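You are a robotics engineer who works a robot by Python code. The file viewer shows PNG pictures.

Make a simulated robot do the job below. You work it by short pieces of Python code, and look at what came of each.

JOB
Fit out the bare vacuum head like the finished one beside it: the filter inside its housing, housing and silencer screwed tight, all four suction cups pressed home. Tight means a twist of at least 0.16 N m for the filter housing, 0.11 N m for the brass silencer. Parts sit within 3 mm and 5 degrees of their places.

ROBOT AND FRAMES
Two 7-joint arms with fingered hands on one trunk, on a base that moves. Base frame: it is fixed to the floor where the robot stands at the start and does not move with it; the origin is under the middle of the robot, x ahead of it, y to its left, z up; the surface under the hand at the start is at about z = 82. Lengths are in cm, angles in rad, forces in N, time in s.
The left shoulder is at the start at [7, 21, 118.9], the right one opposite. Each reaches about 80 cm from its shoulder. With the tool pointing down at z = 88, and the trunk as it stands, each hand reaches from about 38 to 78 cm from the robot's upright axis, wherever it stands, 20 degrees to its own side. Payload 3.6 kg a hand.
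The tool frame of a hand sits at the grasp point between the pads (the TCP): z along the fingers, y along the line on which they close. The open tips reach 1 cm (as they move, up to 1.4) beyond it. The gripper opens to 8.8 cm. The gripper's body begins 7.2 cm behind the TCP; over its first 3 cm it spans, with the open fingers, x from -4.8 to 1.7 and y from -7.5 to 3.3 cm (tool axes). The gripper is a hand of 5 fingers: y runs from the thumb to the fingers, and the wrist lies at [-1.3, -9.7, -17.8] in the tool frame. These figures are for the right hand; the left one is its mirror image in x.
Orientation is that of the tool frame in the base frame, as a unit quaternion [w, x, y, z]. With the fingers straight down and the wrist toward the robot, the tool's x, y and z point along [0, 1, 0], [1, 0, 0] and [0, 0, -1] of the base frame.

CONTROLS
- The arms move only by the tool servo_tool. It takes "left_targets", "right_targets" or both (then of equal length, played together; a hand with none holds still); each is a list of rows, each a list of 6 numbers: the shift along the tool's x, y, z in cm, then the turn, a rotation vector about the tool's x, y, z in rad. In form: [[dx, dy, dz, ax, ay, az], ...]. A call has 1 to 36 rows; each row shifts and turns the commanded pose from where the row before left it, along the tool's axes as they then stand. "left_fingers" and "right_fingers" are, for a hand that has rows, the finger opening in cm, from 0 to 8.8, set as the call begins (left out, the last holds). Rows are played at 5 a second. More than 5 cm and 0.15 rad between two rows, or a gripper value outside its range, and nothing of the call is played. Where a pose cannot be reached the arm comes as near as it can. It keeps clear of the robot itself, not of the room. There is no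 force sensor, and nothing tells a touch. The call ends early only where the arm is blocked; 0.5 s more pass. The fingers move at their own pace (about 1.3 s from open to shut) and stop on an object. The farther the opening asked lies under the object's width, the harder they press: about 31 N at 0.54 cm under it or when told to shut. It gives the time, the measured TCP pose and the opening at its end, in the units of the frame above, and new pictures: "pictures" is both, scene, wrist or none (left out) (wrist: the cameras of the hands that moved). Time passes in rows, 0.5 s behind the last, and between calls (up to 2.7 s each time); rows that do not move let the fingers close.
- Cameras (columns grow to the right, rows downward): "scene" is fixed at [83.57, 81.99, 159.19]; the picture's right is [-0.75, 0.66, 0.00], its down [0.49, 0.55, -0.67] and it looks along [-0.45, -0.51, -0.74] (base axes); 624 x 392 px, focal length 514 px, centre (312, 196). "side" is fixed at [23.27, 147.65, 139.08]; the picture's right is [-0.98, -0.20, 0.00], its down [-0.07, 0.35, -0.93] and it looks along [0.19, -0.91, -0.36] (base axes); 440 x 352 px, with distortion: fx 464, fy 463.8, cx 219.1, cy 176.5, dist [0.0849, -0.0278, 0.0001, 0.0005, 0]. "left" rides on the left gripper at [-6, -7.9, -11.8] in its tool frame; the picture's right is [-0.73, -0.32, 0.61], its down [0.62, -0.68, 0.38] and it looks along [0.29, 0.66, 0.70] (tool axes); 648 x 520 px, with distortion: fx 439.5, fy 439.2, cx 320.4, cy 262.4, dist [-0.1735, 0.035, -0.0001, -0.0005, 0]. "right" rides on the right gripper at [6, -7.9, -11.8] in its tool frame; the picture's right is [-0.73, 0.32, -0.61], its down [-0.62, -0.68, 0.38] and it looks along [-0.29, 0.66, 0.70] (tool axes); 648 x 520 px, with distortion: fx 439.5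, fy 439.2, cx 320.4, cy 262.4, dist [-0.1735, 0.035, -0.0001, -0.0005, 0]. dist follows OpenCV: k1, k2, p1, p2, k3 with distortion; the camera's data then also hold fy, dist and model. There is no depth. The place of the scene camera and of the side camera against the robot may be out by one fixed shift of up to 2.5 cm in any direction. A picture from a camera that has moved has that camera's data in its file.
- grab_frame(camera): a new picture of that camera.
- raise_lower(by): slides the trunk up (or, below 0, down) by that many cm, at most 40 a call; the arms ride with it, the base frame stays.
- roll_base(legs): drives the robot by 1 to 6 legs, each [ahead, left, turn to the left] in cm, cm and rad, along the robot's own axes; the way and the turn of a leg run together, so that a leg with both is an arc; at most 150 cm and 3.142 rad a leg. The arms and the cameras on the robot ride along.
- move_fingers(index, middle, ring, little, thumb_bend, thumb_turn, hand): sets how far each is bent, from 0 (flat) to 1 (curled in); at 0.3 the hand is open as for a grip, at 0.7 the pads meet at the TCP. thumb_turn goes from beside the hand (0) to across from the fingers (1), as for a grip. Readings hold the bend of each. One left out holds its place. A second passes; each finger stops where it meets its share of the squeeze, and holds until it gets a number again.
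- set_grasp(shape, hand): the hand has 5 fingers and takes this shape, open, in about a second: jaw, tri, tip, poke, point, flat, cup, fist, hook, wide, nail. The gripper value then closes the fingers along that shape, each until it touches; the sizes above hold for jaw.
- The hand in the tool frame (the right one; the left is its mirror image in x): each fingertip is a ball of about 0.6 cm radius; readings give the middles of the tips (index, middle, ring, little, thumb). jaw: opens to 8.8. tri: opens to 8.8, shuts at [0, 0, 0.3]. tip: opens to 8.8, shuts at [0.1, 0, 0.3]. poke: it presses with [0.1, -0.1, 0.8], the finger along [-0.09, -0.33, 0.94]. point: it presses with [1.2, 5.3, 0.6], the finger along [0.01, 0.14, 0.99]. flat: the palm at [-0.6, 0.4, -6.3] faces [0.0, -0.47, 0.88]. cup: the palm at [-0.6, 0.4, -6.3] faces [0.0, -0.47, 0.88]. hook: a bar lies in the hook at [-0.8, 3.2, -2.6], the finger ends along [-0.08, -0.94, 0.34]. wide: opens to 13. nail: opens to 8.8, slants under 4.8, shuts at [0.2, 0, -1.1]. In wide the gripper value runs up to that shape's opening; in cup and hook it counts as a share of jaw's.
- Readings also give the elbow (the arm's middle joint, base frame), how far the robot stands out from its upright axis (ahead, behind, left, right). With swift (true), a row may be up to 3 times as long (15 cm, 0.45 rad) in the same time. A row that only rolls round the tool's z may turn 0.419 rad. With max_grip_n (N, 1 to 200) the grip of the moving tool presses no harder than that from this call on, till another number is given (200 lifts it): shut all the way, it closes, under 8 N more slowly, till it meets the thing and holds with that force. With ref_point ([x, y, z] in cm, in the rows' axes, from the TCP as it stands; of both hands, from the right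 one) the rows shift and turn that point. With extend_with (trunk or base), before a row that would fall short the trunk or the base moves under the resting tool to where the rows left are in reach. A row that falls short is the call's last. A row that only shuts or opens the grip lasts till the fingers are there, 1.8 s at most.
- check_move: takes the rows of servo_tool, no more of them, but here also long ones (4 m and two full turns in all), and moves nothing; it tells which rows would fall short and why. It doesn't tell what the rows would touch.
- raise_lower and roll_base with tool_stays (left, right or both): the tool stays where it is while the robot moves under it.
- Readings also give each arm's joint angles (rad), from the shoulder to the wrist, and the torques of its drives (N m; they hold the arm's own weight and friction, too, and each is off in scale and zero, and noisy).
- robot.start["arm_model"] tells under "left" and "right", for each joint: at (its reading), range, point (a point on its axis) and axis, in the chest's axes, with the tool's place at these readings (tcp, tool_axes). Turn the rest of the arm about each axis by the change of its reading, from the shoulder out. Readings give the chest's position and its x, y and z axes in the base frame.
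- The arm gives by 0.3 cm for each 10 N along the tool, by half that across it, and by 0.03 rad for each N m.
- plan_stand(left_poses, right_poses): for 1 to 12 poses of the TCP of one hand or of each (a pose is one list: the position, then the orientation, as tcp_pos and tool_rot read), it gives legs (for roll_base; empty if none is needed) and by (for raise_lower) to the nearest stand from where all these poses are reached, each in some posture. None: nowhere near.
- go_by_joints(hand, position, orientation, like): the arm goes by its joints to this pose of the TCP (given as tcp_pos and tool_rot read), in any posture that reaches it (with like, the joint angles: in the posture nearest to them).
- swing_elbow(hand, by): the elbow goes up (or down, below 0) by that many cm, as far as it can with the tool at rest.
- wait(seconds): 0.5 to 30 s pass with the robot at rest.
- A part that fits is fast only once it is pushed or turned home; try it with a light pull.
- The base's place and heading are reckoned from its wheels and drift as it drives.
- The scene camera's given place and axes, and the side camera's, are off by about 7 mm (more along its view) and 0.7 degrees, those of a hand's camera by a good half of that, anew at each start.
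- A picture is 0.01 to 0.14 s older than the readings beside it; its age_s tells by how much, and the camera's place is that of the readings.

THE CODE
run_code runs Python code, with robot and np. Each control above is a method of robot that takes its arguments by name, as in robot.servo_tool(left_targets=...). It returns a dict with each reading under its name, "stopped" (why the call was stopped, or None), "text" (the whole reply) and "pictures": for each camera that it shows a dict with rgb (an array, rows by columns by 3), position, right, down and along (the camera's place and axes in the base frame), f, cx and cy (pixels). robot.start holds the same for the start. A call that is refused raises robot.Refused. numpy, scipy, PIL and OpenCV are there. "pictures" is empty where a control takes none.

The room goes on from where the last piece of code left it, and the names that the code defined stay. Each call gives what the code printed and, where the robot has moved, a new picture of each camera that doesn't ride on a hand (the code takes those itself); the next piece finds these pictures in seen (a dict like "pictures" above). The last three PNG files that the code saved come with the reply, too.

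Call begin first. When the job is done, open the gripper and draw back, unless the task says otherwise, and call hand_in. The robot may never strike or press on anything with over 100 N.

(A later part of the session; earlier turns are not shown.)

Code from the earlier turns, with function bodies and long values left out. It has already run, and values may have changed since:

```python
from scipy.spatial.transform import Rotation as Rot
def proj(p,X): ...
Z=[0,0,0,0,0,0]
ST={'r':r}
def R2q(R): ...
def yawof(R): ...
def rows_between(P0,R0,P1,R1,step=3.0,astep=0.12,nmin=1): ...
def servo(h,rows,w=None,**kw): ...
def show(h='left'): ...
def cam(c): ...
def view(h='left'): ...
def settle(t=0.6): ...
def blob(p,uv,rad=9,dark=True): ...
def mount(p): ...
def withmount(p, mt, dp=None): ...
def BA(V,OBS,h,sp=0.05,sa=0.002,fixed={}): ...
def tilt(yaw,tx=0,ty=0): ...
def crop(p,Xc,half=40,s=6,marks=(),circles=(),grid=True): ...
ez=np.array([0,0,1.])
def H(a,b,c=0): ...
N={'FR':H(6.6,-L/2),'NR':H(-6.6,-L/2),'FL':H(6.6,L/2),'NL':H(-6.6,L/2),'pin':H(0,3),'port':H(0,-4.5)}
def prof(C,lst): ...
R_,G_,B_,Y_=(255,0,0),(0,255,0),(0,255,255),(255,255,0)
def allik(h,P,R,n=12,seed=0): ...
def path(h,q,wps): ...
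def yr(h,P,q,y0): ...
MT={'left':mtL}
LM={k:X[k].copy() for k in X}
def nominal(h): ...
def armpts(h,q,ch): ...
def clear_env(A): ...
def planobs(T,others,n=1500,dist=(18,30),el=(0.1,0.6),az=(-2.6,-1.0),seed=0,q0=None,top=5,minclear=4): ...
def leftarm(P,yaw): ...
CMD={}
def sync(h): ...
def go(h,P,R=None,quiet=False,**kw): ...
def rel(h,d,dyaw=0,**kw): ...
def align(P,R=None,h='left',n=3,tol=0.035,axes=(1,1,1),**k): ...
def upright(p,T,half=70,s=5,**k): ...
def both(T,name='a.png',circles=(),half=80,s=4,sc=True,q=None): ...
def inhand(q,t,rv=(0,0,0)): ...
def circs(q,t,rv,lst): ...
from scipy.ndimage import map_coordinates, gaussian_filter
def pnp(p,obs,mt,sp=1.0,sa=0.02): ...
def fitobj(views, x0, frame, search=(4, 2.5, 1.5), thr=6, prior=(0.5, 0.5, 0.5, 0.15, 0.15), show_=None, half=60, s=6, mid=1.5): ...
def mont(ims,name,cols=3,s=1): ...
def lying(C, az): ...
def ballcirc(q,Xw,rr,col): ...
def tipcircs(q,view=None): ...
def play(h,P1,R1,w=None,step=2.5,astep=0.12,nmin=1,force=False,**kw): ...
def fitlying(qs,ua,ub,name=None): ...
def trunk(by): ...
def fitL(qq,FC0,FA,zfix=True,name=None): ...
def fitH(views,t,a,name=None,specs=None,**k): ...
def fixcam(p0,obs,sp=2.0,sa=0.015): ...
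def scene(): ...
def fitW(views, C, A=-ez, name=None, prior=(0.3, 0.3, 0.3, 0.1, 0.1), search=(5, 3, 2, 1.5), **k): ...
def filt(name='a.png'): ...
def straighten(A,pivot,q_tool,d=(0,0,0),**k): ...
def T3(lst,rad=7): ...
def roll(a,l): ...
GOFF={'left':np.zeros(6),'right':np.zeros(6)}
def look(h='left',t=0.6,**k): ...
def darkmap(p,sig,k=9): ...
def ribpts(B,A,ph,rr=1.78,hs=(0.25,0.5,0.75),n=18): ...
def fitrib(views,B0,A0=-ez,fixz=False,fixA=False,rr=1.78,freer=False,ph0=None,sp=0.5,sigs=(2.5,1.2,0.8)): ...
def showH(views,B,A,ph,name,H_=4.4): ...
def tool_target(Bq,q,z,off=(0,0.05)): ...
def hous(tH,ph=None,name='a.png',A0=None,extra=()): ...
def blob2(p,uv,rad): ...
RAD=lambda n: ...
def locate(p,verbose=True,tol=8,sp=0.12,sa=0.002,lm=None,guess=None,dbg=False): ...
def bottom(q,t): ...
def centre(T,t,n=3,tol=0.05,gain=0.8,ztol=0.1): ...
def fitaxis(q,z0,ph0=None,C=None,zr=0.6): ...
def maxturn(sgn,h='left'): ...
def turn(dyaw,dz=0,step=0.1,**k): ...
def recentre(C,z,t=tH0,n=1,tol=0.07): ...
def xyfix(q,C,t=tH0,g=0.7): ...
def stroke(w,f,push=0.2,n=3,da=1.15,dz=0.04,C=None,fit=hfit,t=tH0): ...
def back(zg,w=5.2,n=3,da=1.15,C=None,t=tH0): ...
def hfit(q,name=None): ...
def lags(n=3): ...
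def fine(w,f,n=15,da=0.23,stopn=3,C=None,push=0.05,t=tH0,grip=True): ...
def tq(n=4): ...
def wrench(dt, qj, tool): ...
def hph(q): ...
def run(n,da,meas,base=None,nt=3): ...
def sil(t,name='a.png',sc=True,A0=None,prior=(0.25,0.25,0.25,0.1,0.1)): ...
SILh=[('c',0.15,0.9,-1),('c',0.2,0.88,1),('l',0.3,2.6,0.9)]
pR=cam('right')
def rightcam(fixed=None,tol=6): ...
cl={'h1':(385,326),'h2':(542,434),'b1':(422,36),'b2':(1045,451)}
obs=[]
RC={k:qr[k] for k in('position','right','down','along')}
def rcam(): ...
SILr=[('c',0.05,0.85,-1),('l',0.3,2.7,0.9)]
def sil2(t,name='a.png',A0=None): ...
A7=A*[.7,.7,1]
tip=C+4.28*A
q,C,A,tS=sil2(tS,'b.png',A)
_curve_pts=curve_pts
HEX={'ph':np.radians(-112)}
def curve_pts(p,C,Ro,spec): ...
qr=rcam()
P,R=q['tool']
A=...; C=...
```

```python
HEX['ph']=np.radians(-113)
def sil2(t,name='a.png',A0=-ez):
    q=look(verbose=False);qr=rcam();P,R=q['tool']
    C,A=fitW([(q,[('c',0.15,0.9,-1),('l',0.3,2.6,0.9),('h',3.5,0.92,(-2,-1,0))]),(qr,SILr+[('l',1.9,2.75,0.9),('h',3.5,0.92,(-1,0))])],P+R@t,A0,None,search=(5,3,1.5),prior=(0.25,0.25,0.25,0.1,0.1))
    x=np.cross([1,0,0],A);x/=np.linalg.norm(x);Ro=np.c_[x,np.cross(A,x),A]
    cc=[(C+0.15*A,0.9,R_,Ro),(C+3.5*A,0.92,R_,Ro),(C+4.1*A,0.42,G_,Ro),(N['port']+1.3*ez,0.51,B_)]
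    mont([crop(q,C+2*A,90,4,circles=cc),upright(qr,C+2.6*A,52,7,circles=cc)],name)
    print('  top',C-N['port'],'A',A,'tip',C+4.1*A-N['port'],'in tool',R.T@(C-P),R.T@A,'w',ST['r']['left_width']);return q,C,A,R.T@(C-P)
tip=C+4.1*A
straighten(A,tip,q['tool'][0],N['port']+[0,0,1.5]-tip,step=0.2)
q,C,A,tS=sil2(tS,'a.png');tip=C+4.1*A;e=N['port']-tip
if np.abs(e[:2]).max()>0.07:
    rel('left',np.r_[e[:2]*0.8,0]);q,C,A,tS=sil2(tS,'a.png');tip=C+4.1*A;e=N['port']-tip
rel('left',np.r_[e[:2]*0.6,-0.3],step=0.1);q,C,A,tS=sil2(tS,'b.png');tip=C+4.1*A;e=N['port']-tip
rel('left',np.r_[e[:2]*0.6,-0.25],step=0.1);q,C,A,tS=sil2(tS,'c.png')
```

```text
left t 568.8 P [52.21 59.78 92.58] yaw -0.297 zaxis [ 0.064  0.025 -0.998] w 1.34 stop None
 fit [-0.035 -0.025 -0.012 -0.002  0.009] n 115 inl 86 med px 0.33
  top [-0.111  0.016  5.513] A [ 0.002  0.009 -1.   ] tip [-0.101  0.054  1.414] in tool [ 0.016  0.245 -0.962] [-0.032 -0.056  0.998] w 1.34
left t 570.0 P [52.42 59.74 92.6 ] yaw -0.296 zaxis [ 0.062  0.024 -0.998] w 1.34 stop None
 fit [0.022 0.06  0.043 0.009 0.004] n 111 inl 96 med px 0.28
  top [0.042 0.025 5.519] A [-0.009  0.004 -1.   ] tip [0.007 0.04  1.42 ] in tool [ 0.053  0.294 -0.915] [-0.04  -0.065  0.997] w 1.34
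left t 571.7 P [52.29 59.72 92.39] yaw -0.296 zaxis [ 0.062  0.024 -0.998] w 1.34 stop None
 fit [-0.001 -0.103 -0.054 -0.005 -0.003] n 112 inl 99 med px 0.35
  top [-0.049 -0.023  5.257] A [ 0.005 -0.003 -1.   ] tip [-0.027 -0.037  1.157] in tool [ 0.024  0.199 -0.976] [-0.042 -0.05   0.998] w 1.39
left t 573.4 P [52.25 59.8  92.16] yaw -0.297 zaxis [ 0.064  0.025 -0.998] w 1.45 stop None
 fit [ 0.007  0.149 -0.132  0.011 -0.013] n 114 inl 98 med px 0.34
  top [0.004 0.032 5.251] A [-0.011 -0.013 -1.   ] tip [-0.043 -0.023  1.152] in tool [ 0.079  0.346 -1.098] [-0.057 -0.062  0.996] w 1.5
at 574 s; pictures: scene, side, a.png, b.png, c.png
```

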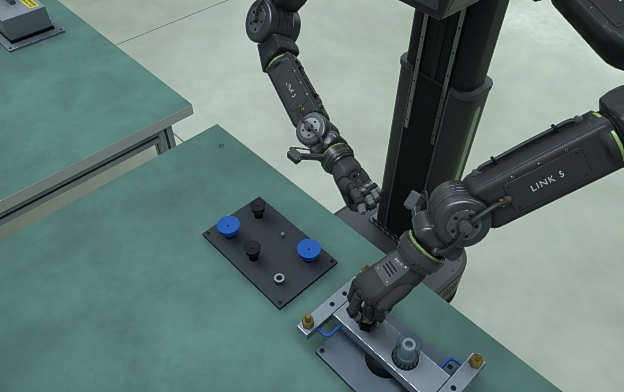

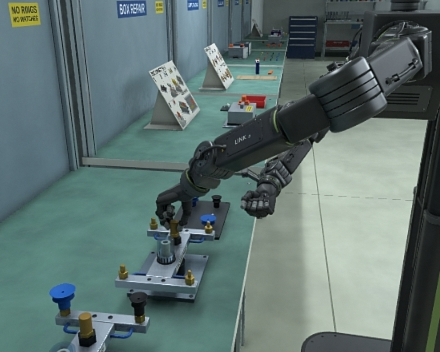

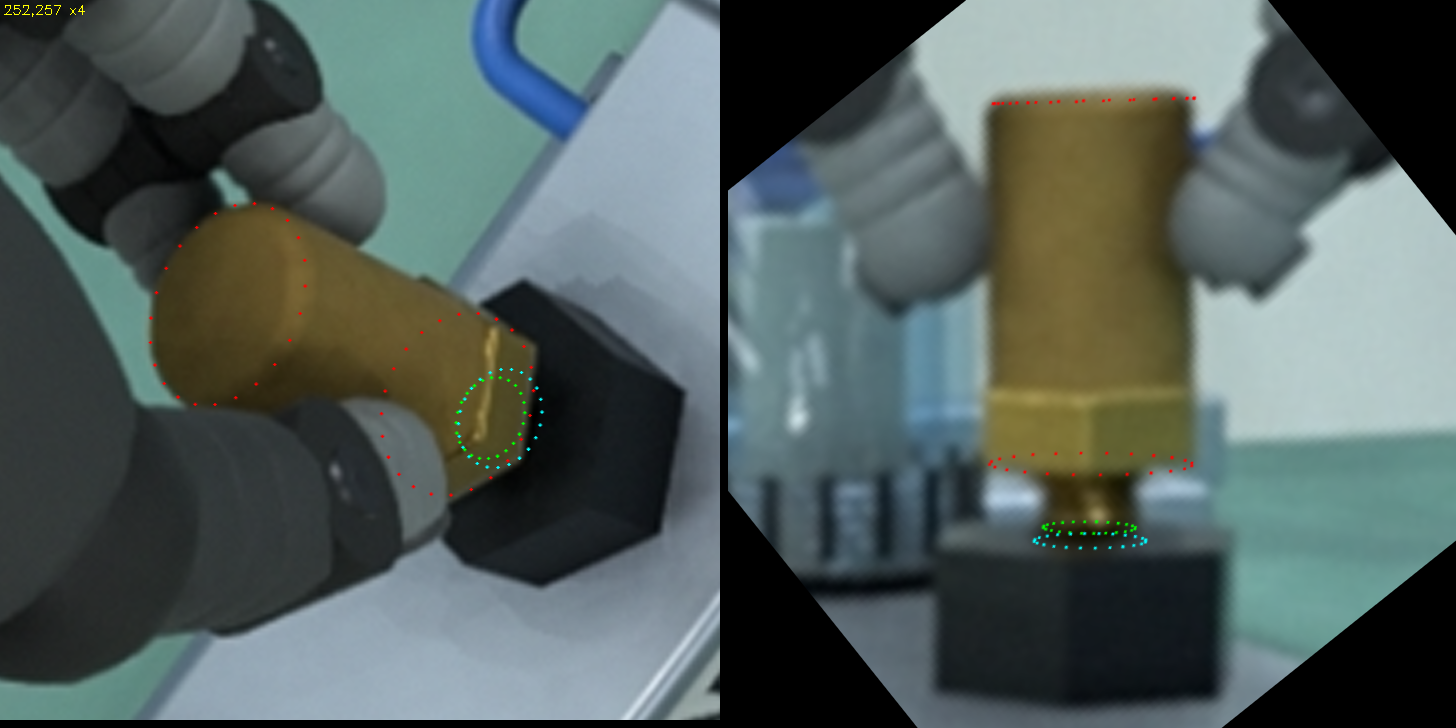

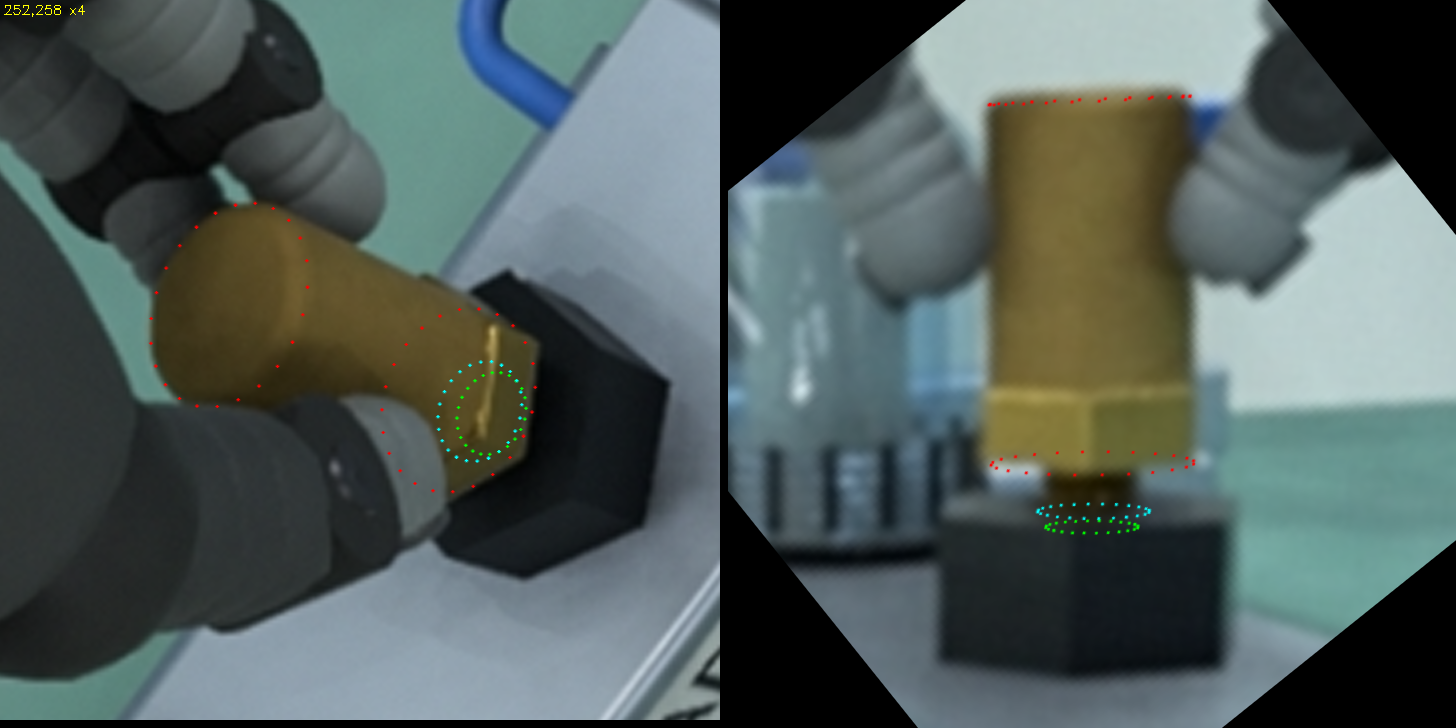

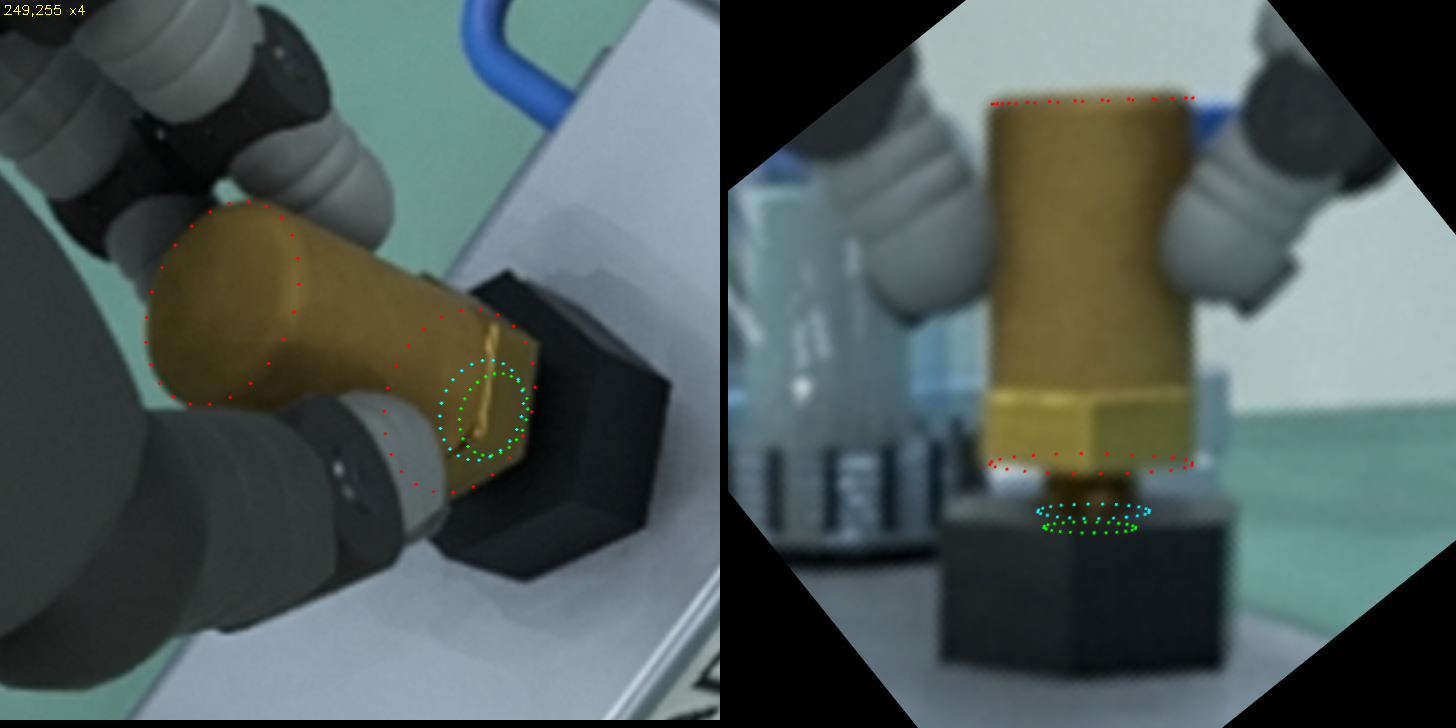

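```python
maxturn(-1)
def turnabout(C,dyaw,q,d=(0,0,0),astep=0.07,seg=0.3):
    n=max(1,int(np.ceil(abs(dyaw)/seg)));off=q['tool'][0]-np.r_[C[:2],q['tool'][0][2]];P0,R0=CMD['left'];rows=[];Pp,Rp=P0,R0
    for i in range(1,n+1):
        dR=Rot.from_euler('z',dyaw*i/n).as_matrix();P1=P0+dR@off-off+np.array(d)*i/n;R1=dR@R0;rows+=rows_between(Pp,Rp,P1,R1,2,astep);Pp,Rp=P1,R1
    t=robot.check_move(left_targets=rows[:36])['text']
    if not t.startswith('every'): raise RuntimeError(t[:300])
    r=servo('left',rows);CMD['left']=(Pp,Rp)
    if r['stopped'] or 'short' in r['text']: print(r['text'][:300]);sync('left')
def rview(name=None):
    qr=rcam();C,A=fitW([(qr,SILr+[('l',1.9,2.75,0.9)])],N['port']+SZ[0]*ez,-ez,None,search=(3,1.5),prior=(0.002,0.002,0.3,0.05,0.05))
    print('   top z %.2f'%(C-N['port'])[2],'A',A);SZ[0]=(C-N['port'])[2]
    return upright(qr,N['port']+2.8*ez,45,5)
SZ=[5.25];ims=[rview()]
tloc=q['tool'][1].T@(np.r_[N['port'][:2],q['tool'][0][2]]-q['tool'][0]);print(tloc)
for k in range(3):
    turnabout(N['port'],-0.42,q,xyfix(q,N['port'],tloc,0.5)+[0,0,-0.015]);q=look(verbose=False);show();ims.append(rview())
mont(ims,'a.png',4)
```

```text
left hand would fall short: row 21, 22, 23, 24, 25, 26, 28, 30, 36 (row 21: joint 3, 5, 6 at its end (1 is at the shoulder); short by 0.1 cm and 0.087 rad; another posture of the arm reaches the last pose; with extend_with the robot looks for a place from which the rows are in reach)
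left fingertips at the last pose, as now bent
 fit [ 0.    -0.     0.07   0.002  0.043] n 53 inl 49 med px 0.29
   top z 5.18 A [-0.002  0.043 -0.999]
[0.002 0.29  0.016]
left t 576.5 P [52.31 59.76 92.12] yaw -0.717 zaxis [ 0.071 -0.012 -0.997] w 1.12 stop None
 fit [ 0.    -0.    -0.034  0.012 -0.013] n 48 inl 46 med px 0.22
   top z 5.21 A [-0.012 -0.013 -1.   ]
left t 578.8 P [52.19 59.79 92.1 ] yaw -1.136 zaxis [ 0.062 -0.041 -0.997] w 1.48 stop None
 fit [ 0.    -0.    -0.029  0.008 -0.05 ] n 45 inl 40 med px 0.40
   top z 5.24 A [-0.008 -0.05  -0.999]
left t 581.3 P [52.35 59.85 92.16] yaw -1.558 zaxis [ 0.044 -0.066 -0.997] w 1.28 stop None
 fit [ 0.    -0.    -0.043  0.013 -0.03 ] n 44 inl 41 med px 0.23
   top z 5.29 A [-0.013 -0.03  -0.999]
at 581 s; pictures: scene, side, a.png
```

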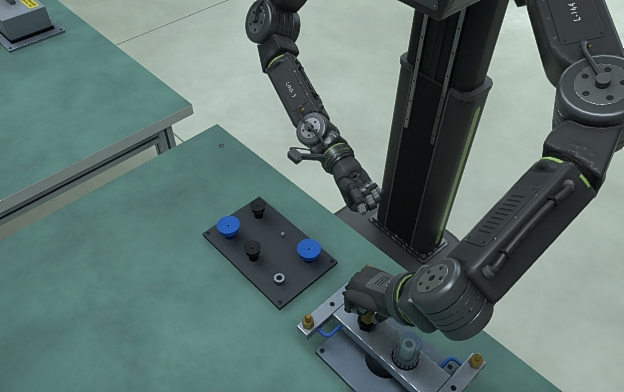

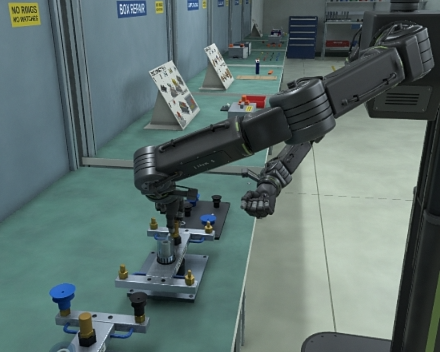

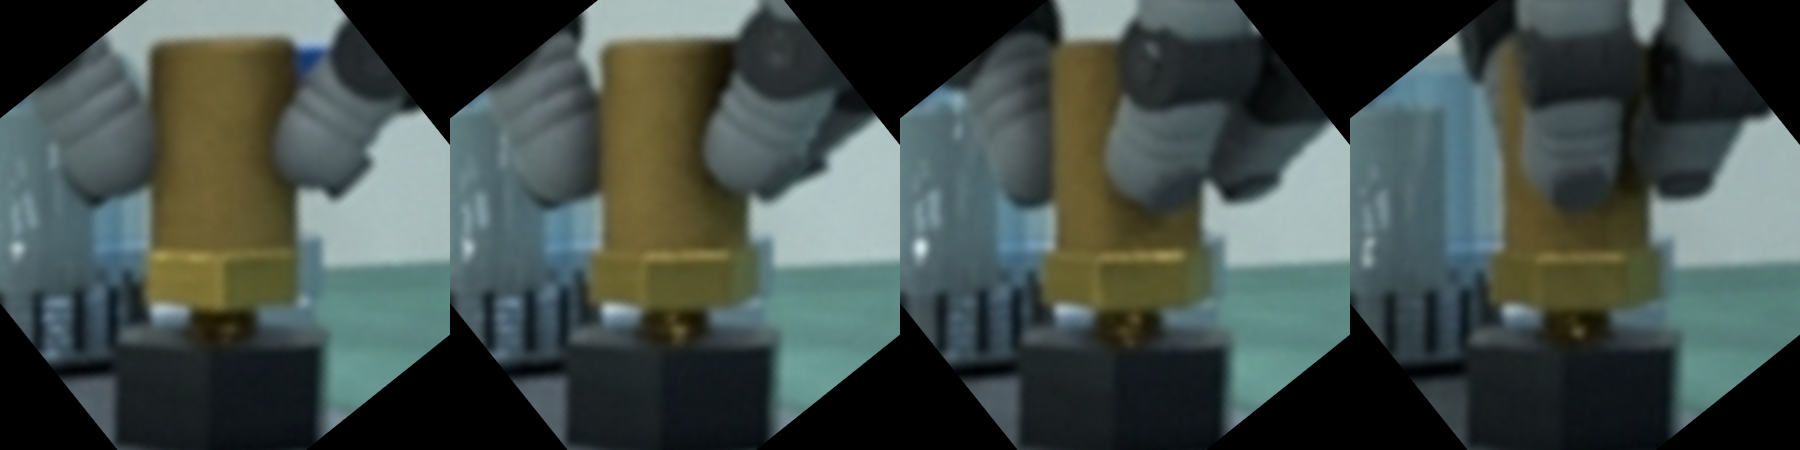

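```python
servo('left',[Z]*2,w=2.2);settle(1);ims=[rview()];q=look()
mont([ims[0],crop(q,(345,335),75,3)],'a.png')
```

```text
fit [ 0.    -0.    -0.243  0.087 -0.249] n 42 inl 40 med px 0.11
   top z 5.53 A [-0.086 -0.246 -0.965]
 loc left ['b2', 'bB', 'h2'] 0.20 dp [-0.009 -0.005  0.033] tool [52.576 60.101 92.098] z [ 0.045 -0.064] yaw -1.558
at 584 s; pictures: scene, side, a.png
```

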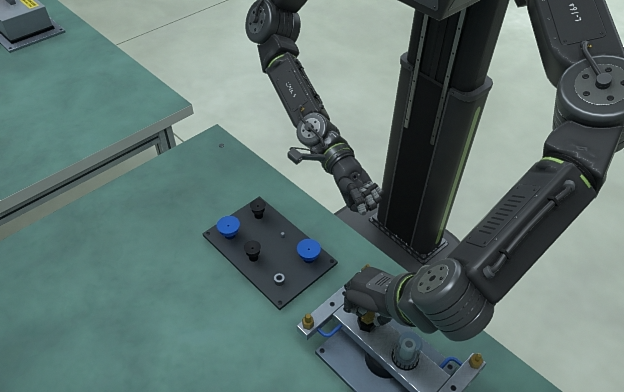

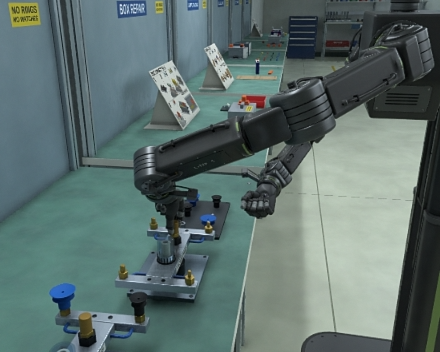

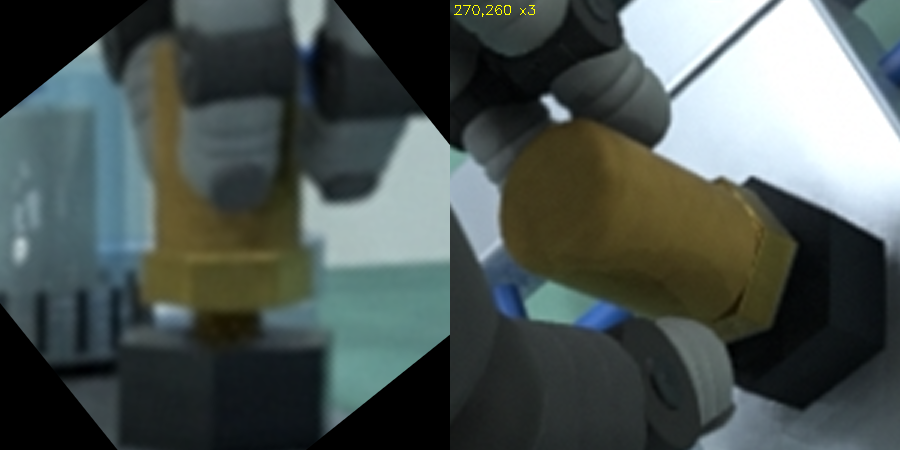

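```python
def hexfit(qr,z0,ph0=None,zr=0.25):
    # hexagon seen by the right camera: phase from the vertical edges, height from top/bottom edges
    g=np.asarray(qr['rgb']).astype(float);best=[]
    v=(qr['position']-N['port'])[:2];az=np.arctan2(v[1],v[0]);rc=0.92/np.cos(np.pi/6)
    gs=gaussian_filter(g.mean(2),0.6);e=np.array([-np.sin(az),np.cos(az),0])
    def I(P): uv=proj(qr,P);return map_coordinates(gs,[uv[:,1],uv[:,0]],order=1)
    for ph in np.arange(0,np.pi/3,0.015):
        s=0
        for k in range(6):
            a=ph+k*np.pi/3;c=np.cos(a-az)
            if c<-0.5:continue
            P=N['port']+rc*np.array([np.cos(a),np.sin(a),0])+np.outer(z0-np.linspace(3.0,3.35,5),ez)
            sil=abs(np.sin(a-az))>=np.cos(np.pi/6)-1e-6
            if c>0.5 or sil: s+=min(abs((I(P+0.07*e)-I(P-0.07*e)).mean()),25)*(0.4 if sil else 1)
        best.append((s,ph))
    return max(best)[1]
servo('left',[Z]*2,w=3.8)
q=look(verbose=False);tS0=np.array([0,0.12,0]);e=np.r_[N['port'][:2],92.3]-bottom(q,tS0)
go('left',CMD['left'][0]+0.8*e,-1.55)
for k in range(2):
    q=look(verbose=False);e=np.r_[N['port'][:2],92.2]-bottom(q,tS0);go('left',CMD['left'][0]+0.7*e,-1.55+0.65*(k+1),astep=0.13)
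q=look();SZ=[5.2];im=rview();print(hexfit(rcam(),SZ[0]))
mont([im,crop(q,(345,335),75,3)],'a.png');maxturn(1)
```

```text
left t 586.8 P [52.47 59.87 92.31] yaw -1.549 zaxis [-0.002 -0.004 -1.   ] w 3.58 stop None
left t 589.0 P [52.4  59.69 92.27] yaw -0.900 zaxis [-0.004 -0.006 -1.   ] w 3.58 stop None
left t 591.4 P [52.16 59.92 92.1 ] yaw -0.247 zaxis [-0.005 -0.006 -1.   ] w 3.58 stop None
 loc left ['h1', 'h2'] 0.09 dp [-0.008  0.009 -0.049] tool [52.117 59.693 92.196] z [-0.006 -0.005] yaw -0.250
 fit [-0.    -0.     0.021 -0.012  0.029] n 55 inl 54 med px 0.21
   top z 5.18 A [ 0.012  0.029 -1.   ]
0.8099999999999999
left hand would fall short: row 27, 28, 29, 30, 32, 34, 36 (row 27: joint 3, 6 at its end (1 is at the shoulder); short by 0.1 cm and 0.052 rad; no clear posture reaches the last pose from here; it does with the base 10.0 cm ahead and 0.0 to the left; it does with the tool turned by [0.052, -0.262, 0.0] rad about the base axes;
at 592 s; pictures: scene, side, a.png
```

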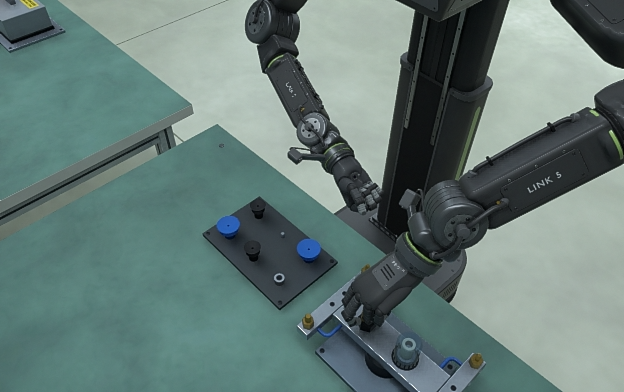

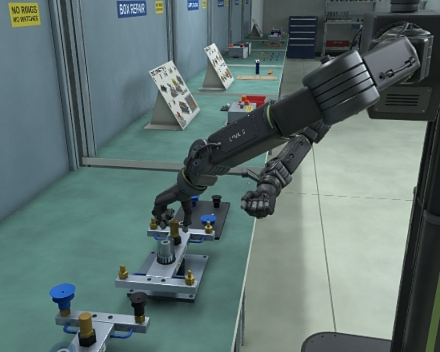

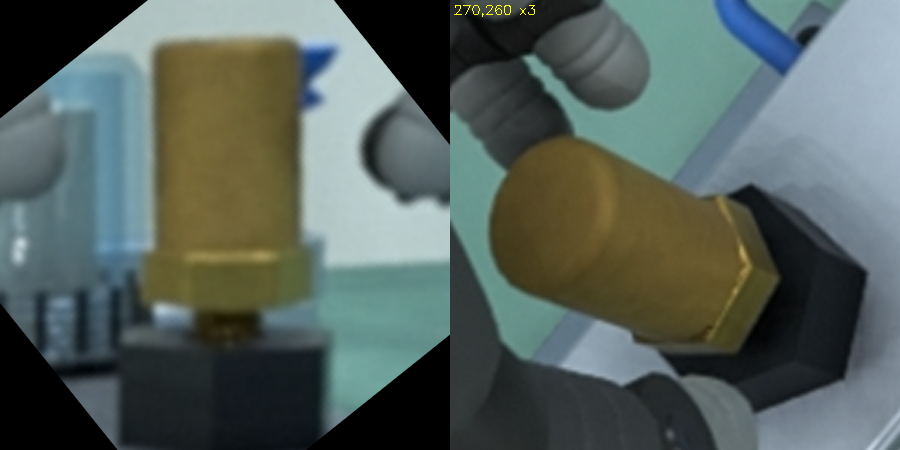

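```python
def hexz(qr,z0):
    # height of the hexagon's top edge (bright) and bottom edge on the front face
    g=np.asarray(qr['rgb']).astype(float);y=gaussian_filter(g[:,:,0]+g[:,:,1],0.6);v=(qr['position']-N['port'])*[1,1,0];v/=np.linalg.norm(v);e=np.array([-v[1],v[0],0])
    zs=np.arange(1.0,2.2,0.02);pr_=0
    for o_ in np.linspace(-0.3,0.3,5):
        uv=proj(qr,N['port']+0.96*v+o_*e+np.outer(zs,ez));pr_=pr_+map_coordinates(y,[uv[:,1],uv[:,0]],order=1)
    return zs[2+np.argmax(pr_[4:]-pr_[:-4])]
def sstroke(w,f,n=9,da=0.4,dz=0.008,push=0.1,stop=3,t=None,name='a.png'):
    t=tS0 if t is None else t
    servo('left',[Z]*3,w=w,max_grip_n=f)
    if push: rel('left',[0,0,-push],quiet=True)
    q=look(verbose=False);qr=rcam();p0=hexfit(qr,SZ[0]);ims=[upright(qr,N['port']+2.8*ez,42,4)];slow=0;tot=0
    for k in range(n):
        turnabout(N['port'],-da,q,xyfix(q,N['port'],t,0.4)+[0,0,-dz],astep=0.08);q=look(t=0.5,verbose=False);qr=rcam()
        hz=hexz(qr,SZ[0]);p=hexfit(qr,SZ[0]);d=(p0-p+0.3)%(np.pi/3)-0.3;p0=p;tot+=d;tp=np.array(ST['r']['left_fingertips'])
        print('yaw %.2f turned %.2f ph %.2f hexbottom %.2f'%(yawof(q['tool'][1]),d,p,hz),'off',np.round(bottom(q,t)-N['port'],2),'w',ST['r']['left_width'],tp[[0,1,4],:2].tolist())
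        ims.append(upright(qr,N['port']+2.8*ez,42,4));slow=slow+1 if d<0.2*da else 0
        if slow>=stop:break
    mont(ims,name,5);print('total %.2f'%tot);return q,tot
q=back(92.15,w=3.8,n=2,da=1.125,C=N['port'],t=tS0)
print(hexz(rcam(),5.2))
q,tot=sstroke(1.1,10)
```

```text
yaw 2.00 err [0.02  0.004 0.049] n 4 w 3.58
1.7600000000000007
yaw 1.60 turned 0.36 ph 0.46 hexbottom 1.76 off [-0.11 -0.12  4.01] w 1.43 [[-0.82, 1.17], [0.68, 1.13], [-0.06, -1.33]]
yaw 1.20 turned 0.38 ph 0.09 hexbottom 1.74 off [-0.17 -0.01  3.98] w 1.42 [[-0.82, 1.17], [0.84, 0.97], [0.09, -1.36]]
yaw 0.80 turned 0.27 ph 0.87 hexbottom 1.76 off [-0.24  0.08  3.95] w 1.38 [[-0.71, 1.28], [0.8, 1.01], [0.01, -1.34]]
yaw 0.40 turned 0.49 ph 0.38 hexbottom 1.70 off [-0.15  0.18  3.97] w 1.3 [[-0.75, 1.25], [0.8, 1.01], [0.15, -1.28]]
yaw 0.00 turned 0.36 ph 0.01 hexbottom 1.68 off [-0.04  0.29  3.96] w 1.35 [[-0.75, 1.25], [0.71, 0.85], [-0.02, -1.26]]
yaw -0.40 turned 0.45 ph 0.61 hexbottom 1.70 off [0.08 0.29 3.93] w 1.28 [[-0.75, 1.25], [0.58, 1.02], [-0.02, -1.26]]
yaw -0.80 turned 0.36 ph 0.26 hexbottom 1.68 off [0.19 0.2  3.94] w 1.35 [[-0.75, 1.22], [0.74, 0.86], [-0.02, -1.26]]
yaw -1.20 turned 0.34 ph 0.96 hexbottom 1.68 off [0.25 0.09 3.91] w 1.3 [[-0.75, 1.22], [0.74, 0.86], [0.05, -1.41]]
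yaw -1.59 turned 0.43 ph 0.53 hexbottom 1.68 off [0.32 0.03 3.92] w 1.31 [[-0.77, 1.23], [0.72, 0.97], [-0.01, -1.39]]
total 3.44
at 623 s; pictures: scene, side, a.png
```

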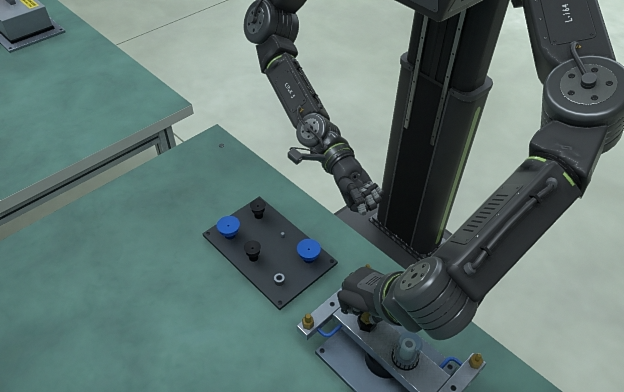

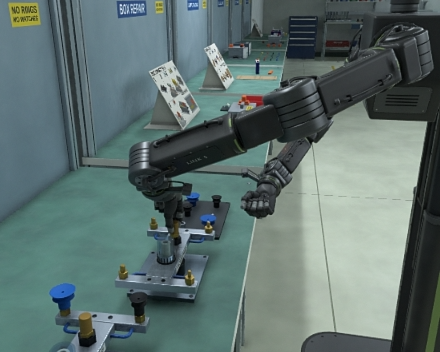

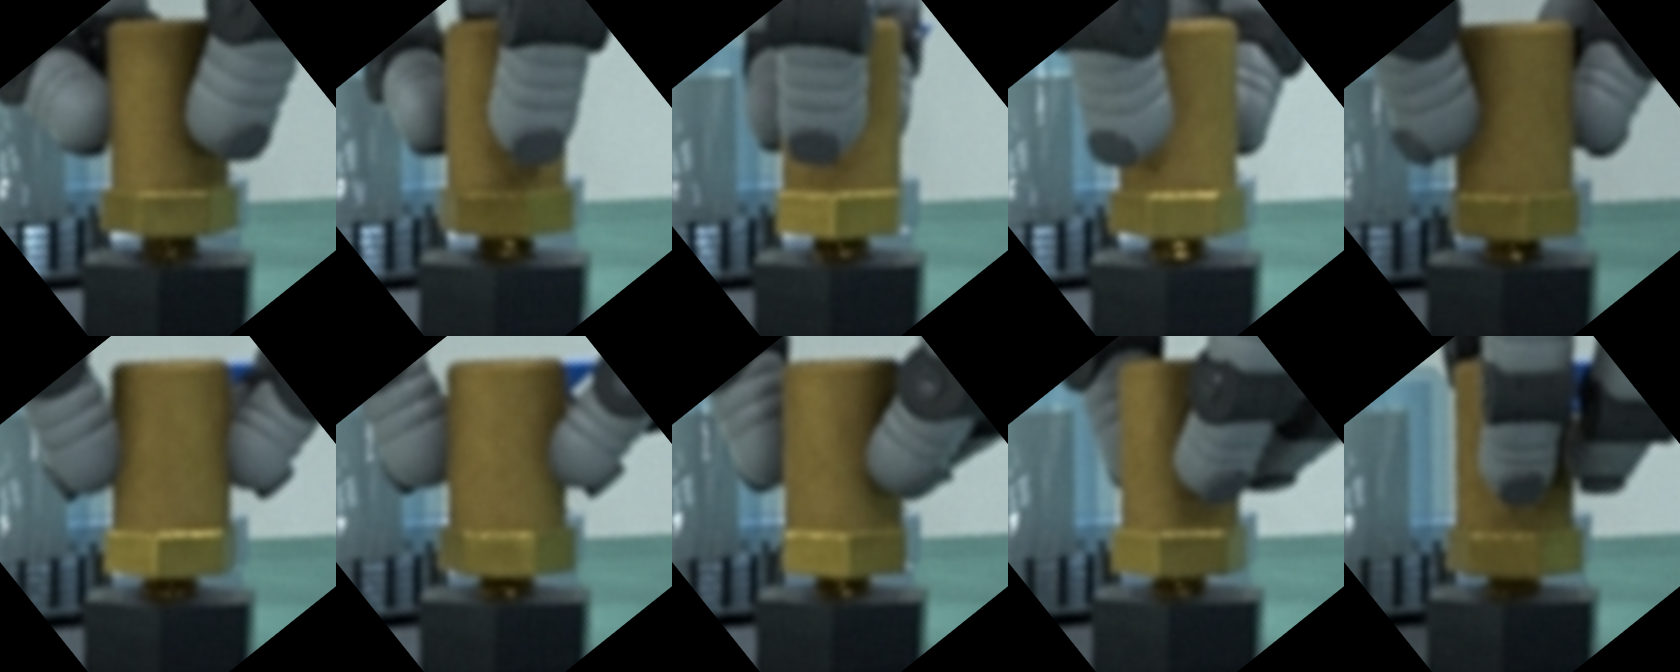

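```python
def turnabout(C,dyaw,q,d=(0,0,0),astep=0.07,seg=0.3,t=None):
    t=tS0 if t is None else t
    n=max(1,int(np.ceil(abs(dyaw)/seg)));P0,R0=CMD['left'];off=-(R0@t)*[1,1,0];rows=[];Pp,Rp=P0,R0
    for i in range(1,n+1):
        dR=Rot.from_euler('z',dyaw*i/n).as_matrix();P1=P0+dR@off-off+np.array(d)*i/n;R1=dR@R0;rows+=rows_between(Pp,Rp,P1,R1,2,astep);Pp,Rp=P1,R1
    tx=robot.check_move(left_targets=rows[:36])['text']
    if not tx.startswith('every'): raise RuntimeError(tx[:300])
    r=servo('left',rows);CMD['left']=(Pp,Rp)
    if r['stopped'] or 'short' in r['text']: print(r['text'][:300]);sync('left')
for i in range(3):
    SZ[0]=hexz(rcam(),0)+3.47
    q=back(88.04+SZ[0]-1.1,w=3.8,n=3,da=(2.0-yawof(CMD['left'][1]))/3,C=N['port'],t=tS0)
    q,tot=sstroke(1.1,10,n=6,da=0.6,dz=0.012,push=0.05,stop=2)
    if tot<2.8:break
```

```text
yaw 2.00 err [-0.051 -0.028 -0.019] n 4 w 3.8
yaw 1.40 turned 0.43 ph 0.07 hexbottom 1.66 off [ 0.   -0.13  4.05] w 1.51 [[-0.69, 1.18], [0.81, 1.27], [-0.07, -1.28]]
yaw 0.80 turned 0.64 ph 0.48 hexbottom 1.66 off [-0.1  -0.05  3.99] w 1.41 [[-0.75, 1.21], [0.78, 1.07], [-0.07, -1.28]]
yaw 0.20 turned 0.49 ph 1.03 hexbottom 1.66 off [-0.17  0.04  4.05] w 1.31 [[-0.75, 1.21], [0.78, 1.07], [-0.09, -1.33]]
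yaw -0.40 turned 0.63 ph 0.40 hexbottom 1.64 off [-0.15  0.21  3.97] w 1.35 [[-0.75, 1.21], [0.6, 1.17], [-0.1, -1.27]]
yaw -1.00 turned 0.49 ph 0.96 hexbottom 1.62 off [-0.05  0.22  4.02] w 1.39 [[-0.69, 1.24], [0.69, 1.14], [-0.1, -1.2]]
yaw -1.60 turned 0.58 ph 0.38 hexbottom 1.58 off [0.04 0.24 3.92] w 1.51 [[-0.69, 1.24], [0.69, 1.14], [0.04, -1.24]]
total 3.28
  yaw 2.00 err [ 0.066 -0.035 -0.004] n 4 w 3.85
yaw 1.40 turned 0.31 ph 0.89 hexbottom 1.58 off [-0.07 -0.04  3.88] w 1.55 [[-0.65, 1.16], [0.73, 1.08], [-0.15, -1.26]]
yaw 0.80 turned 0.65 ph 0.24 hexbottom 1.58 off [-0.18 -0.02  3.83] w 1.49 [[-0.69, 1.34], [0.85, 1.06], [-0.14, -1.23]]
yaw 0.21 turned 0.70 ph 0.58 hexbottom 1.56 off [-0.21  0.07  3.82] w 1.5 [[-0.69, 1.34], [0.85, 1.06], [-0.01, -1.27]]
yaw -0.40 turned 0.49 ph 0.09 hexbottom 1.54 off [-0.1   0.16  3.8 ] w 1.38 [[-0.82, 1.27], [0.85, 1.06], [-0.01, -1.27]]
yaw -1.00 turned 0.46 ph 0.67 hexbottom 1.52 off [0.02 0.19 3.81] w 1.44 [[-0.77, 1.23], [0.74, 1.11], [-0.07, -1.33]]
yaw -1.60 turned -0.24 ph 0.91 hexbottom 1.52 off [0.08 0.09 3.72] w 1.62 [[-0.77, 1.23], [0.74, 1.11], [-0.07, -1.33]]
total 2.38
at 685 s; pictures: scene, side, a.png
```

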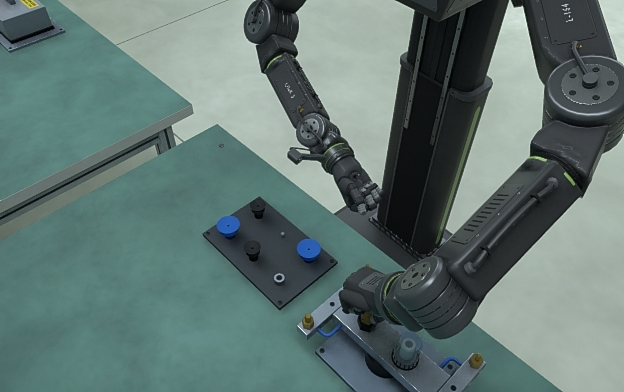

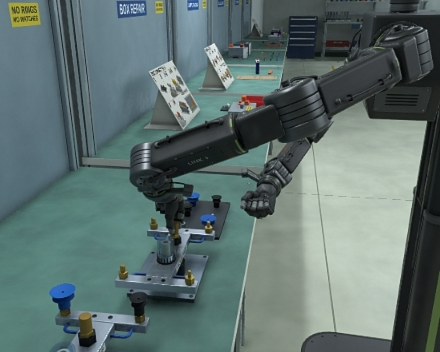

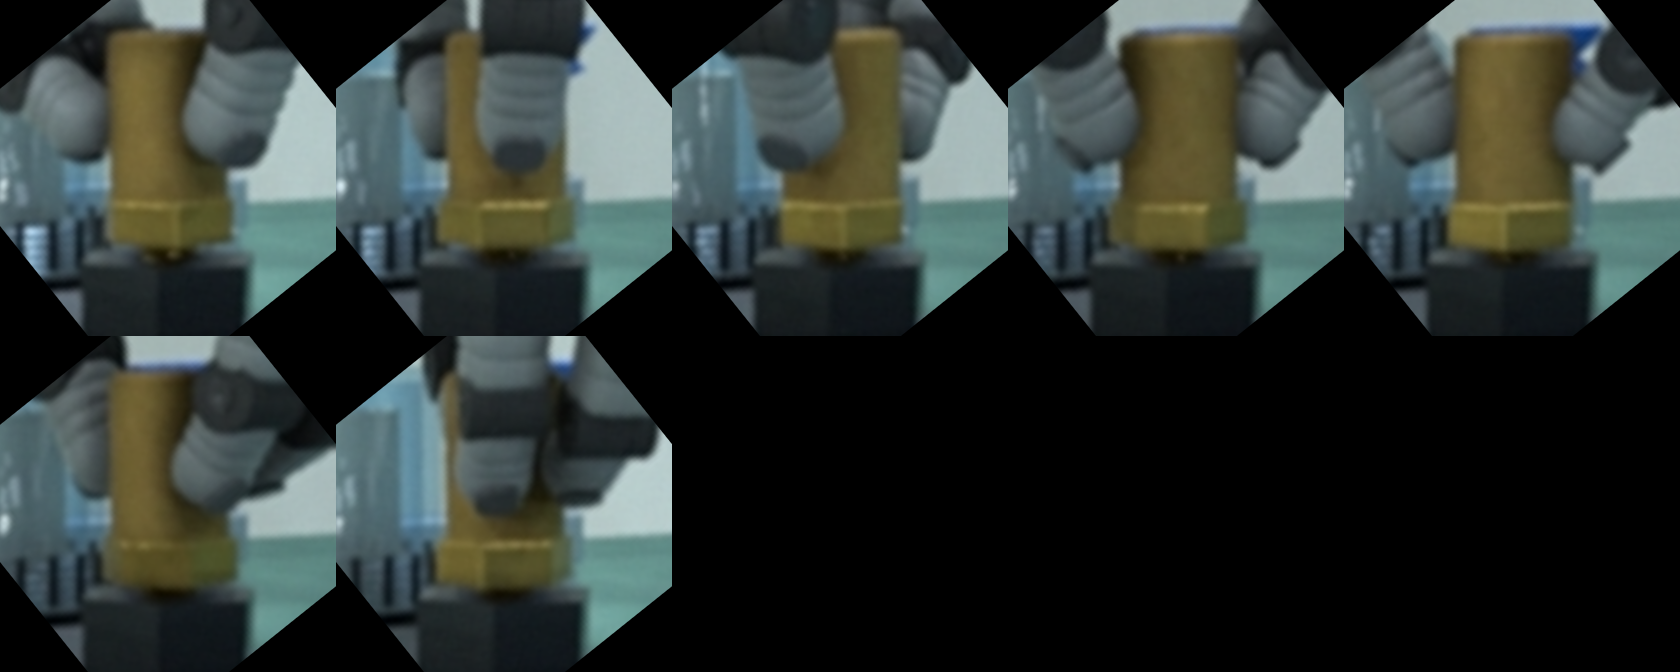

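```python
for i in range(3):
    SZ[0]=hexz(rcam(),0)+3.47
    q=back(88.04+SZ[0]-1.1,w=3.8,n=3,da=(2.0-yawof(CMD['left'][1]))/3,C=N['port'],t=tS0)
    q,tot=sstroke(1.1,10,n=8,da=0.45,dz=0.009,push=0.05,stop=2)
    if tot<2.6:break
```

```text
yaw 2.00 err [-0.008  0.091  0.056] n 4 w 3.79
yaw 1.55 turned 0.46 ph 0.46 hexbottom 1.50 off [-0.04 -0.13  3.79] w 1.47 [[-0.67, 1.17], [0.66, 1.21], [0.06, -1.23]]
yaw 1.10 turned 0.38 ph 0.09 hexbottom 1.50 off [-0.15 -0.06  3.75] w 1.34 [[-0.72, 1.27], [0.66, 1.21], [0.06, -1.23]]
yaw 0.64 turned 0.48 ph 0.66 hexbottom 1.46 off [-0.16  0.02  3.78] w 1.28 [[-0.72, 1.27], [0.69, 1.12], [0.06, -1.23]]
yaw 0.20 turned 0.37 ph 0.28 hexbottom 1.46 off [-0.19  0.11  3.79] w 1.29 [[-0.75, 1.37], [0.69, 1.24], [0.09, -1.26]]
yaw -0.25 turned 0.39 ph 0.94 hexbottom 2.08 off [-0.16  0.22  3.73] w 1.38 [[-0.77, 1.3], [0.69, 1.24], [-0.1, -1.21]]
yaw -0.71 turned 0.48 ph 0.46 hexbottom 1.46 off [-0.07  0.18  3.69] w 1.49 [[-0.77, 1.3], [0.68, 1.1], [0.04, -1.19]]
yaw -1.16 turned 0.43 ph 0.03 hexbottom 1.44 off [0.02 0.16 3.71] w 1.49 [[-0.77, 1.3], [0.75, 1.13], [0.0, -1.37]]
yaw -1.60 turned 0.51 ph 0.57 hexbottom 1.44 off [0.17 0.13 3.66] w 1.49 [[-0.78, 1.31], [0.68, 1.09], [0.03, -1.29]]
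total 3.50
  yaw 2.00 err [-0.052  0.041 -0.002] n 4 w 3.84
yaw 1.55 turned 0.39 ph 0.15 hexbottom 1.40 off [-0.   -0.05  3.71] w 1.28 [[-0.78, 1.14], [0.72, 1.06], [-0.14, -1.3]]
yaw 1.09 turned 0.57 ph 0.63 hexbottom 1.42 off [-0.05 -0.09  3.7 ] w 1.22 [[-0.78, 1.16], [0.72, 1.06], [-0.01, -1.29]]
yaw 0.65 turned 0.49 ph 0.14 hexbottom 1.38 off [-0.17 -0.02  3.66] w 1.37 [[-0.9, 1.24], [0.69, 1.09], [-0.04, -1.16]]
yaw 0.19 turned 0.22 ph 0.96 hexbottom 2.00 off [-0.16  0.09  3.7 ] w 1.32 [[-0.9, 1.24], [0.7, 1.12], [-0.02, -1.3]]
yaw -0.25 turned 0.43 ph 0.53 hexbottom 1.38 off [-0.1   0.16  3.73] w 1.31 [[-0.73, 1.18], [0.7, 1.12], [-0.02, -1.3]]
yaw -0.70 turned 0.48 ph 0.04 hexbottom 1.38 off [-0.11  0.18  3.71] w 1.25 [[-0.72, 1.31], [0.66, 1.21], [0.12, -1.15]]
yaw -1.15 turned 0.34 ph 0.75 hexbottom 1.38 off [0.07 0.25 3.73] w 1.22 [[-0.83, 1.24], [0.76, 1.14], [0.02, -1.18]]
yaw -1.60 turned 0.51 ph 0.24 hexbottom 1.36 off [0.03 0.04 3.66] w 1.41 [[-0.73, 1.14], [0.77, 1.19], [0.11, -1.4]]
total 3.44
  yaw 1.99 err [ 0.015 -0.01  -0.052] n 4 w 3.77
yaw 1.55 turned 0.18 ph 0.96 hexbottom 1.96 off [-0.09 -0.14  3.73] w 1.55 [[-0.66, 1.35], [0.84, 1.16], [-0.05, -1.3]]
yaw 1.10 turned 0.36 ph 0.60 hexbottom 1.34 off [-0.17 -0.02  3.7 ] w 1.54 [[-0.66, 1.35], [0.84, 1.16], [-0.05, -1.3]]
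yaw 0.65 turned -0.17 ph 0.77 hexbottom 1.34 off [-0.24  0.14  3.75] w 1.29 [[-0.68, 1.31], [0.78, 0.98], [0.21, -1.2]]
yaw 0.19 turned 0.28 ph 0.48 hexbottom 1.92 off [-0.19  0.19  3.79] w 1.38 [[-0.77, 1.35], [0.85, 1.03], [-0.08, -1.32]]
yaw -0.26 turned -0.09 ph 0.57 hexbottom 1.32 off [-0.07  0.04  3.77] w 1.34 [[-0.71, 1.24], [0.71, 1.1], [0.03, -1.2]]
yaw -0.70 turned 0.09 ph 0.48 hexbottom 1.92 off [0.12 0.25 3.69] w 1.3 [[-0.71, 1.24], [0.71, 0.84], [0.14, -1.36]]
total 0.66
at 782 s; pictures: scene, side, a.png
```

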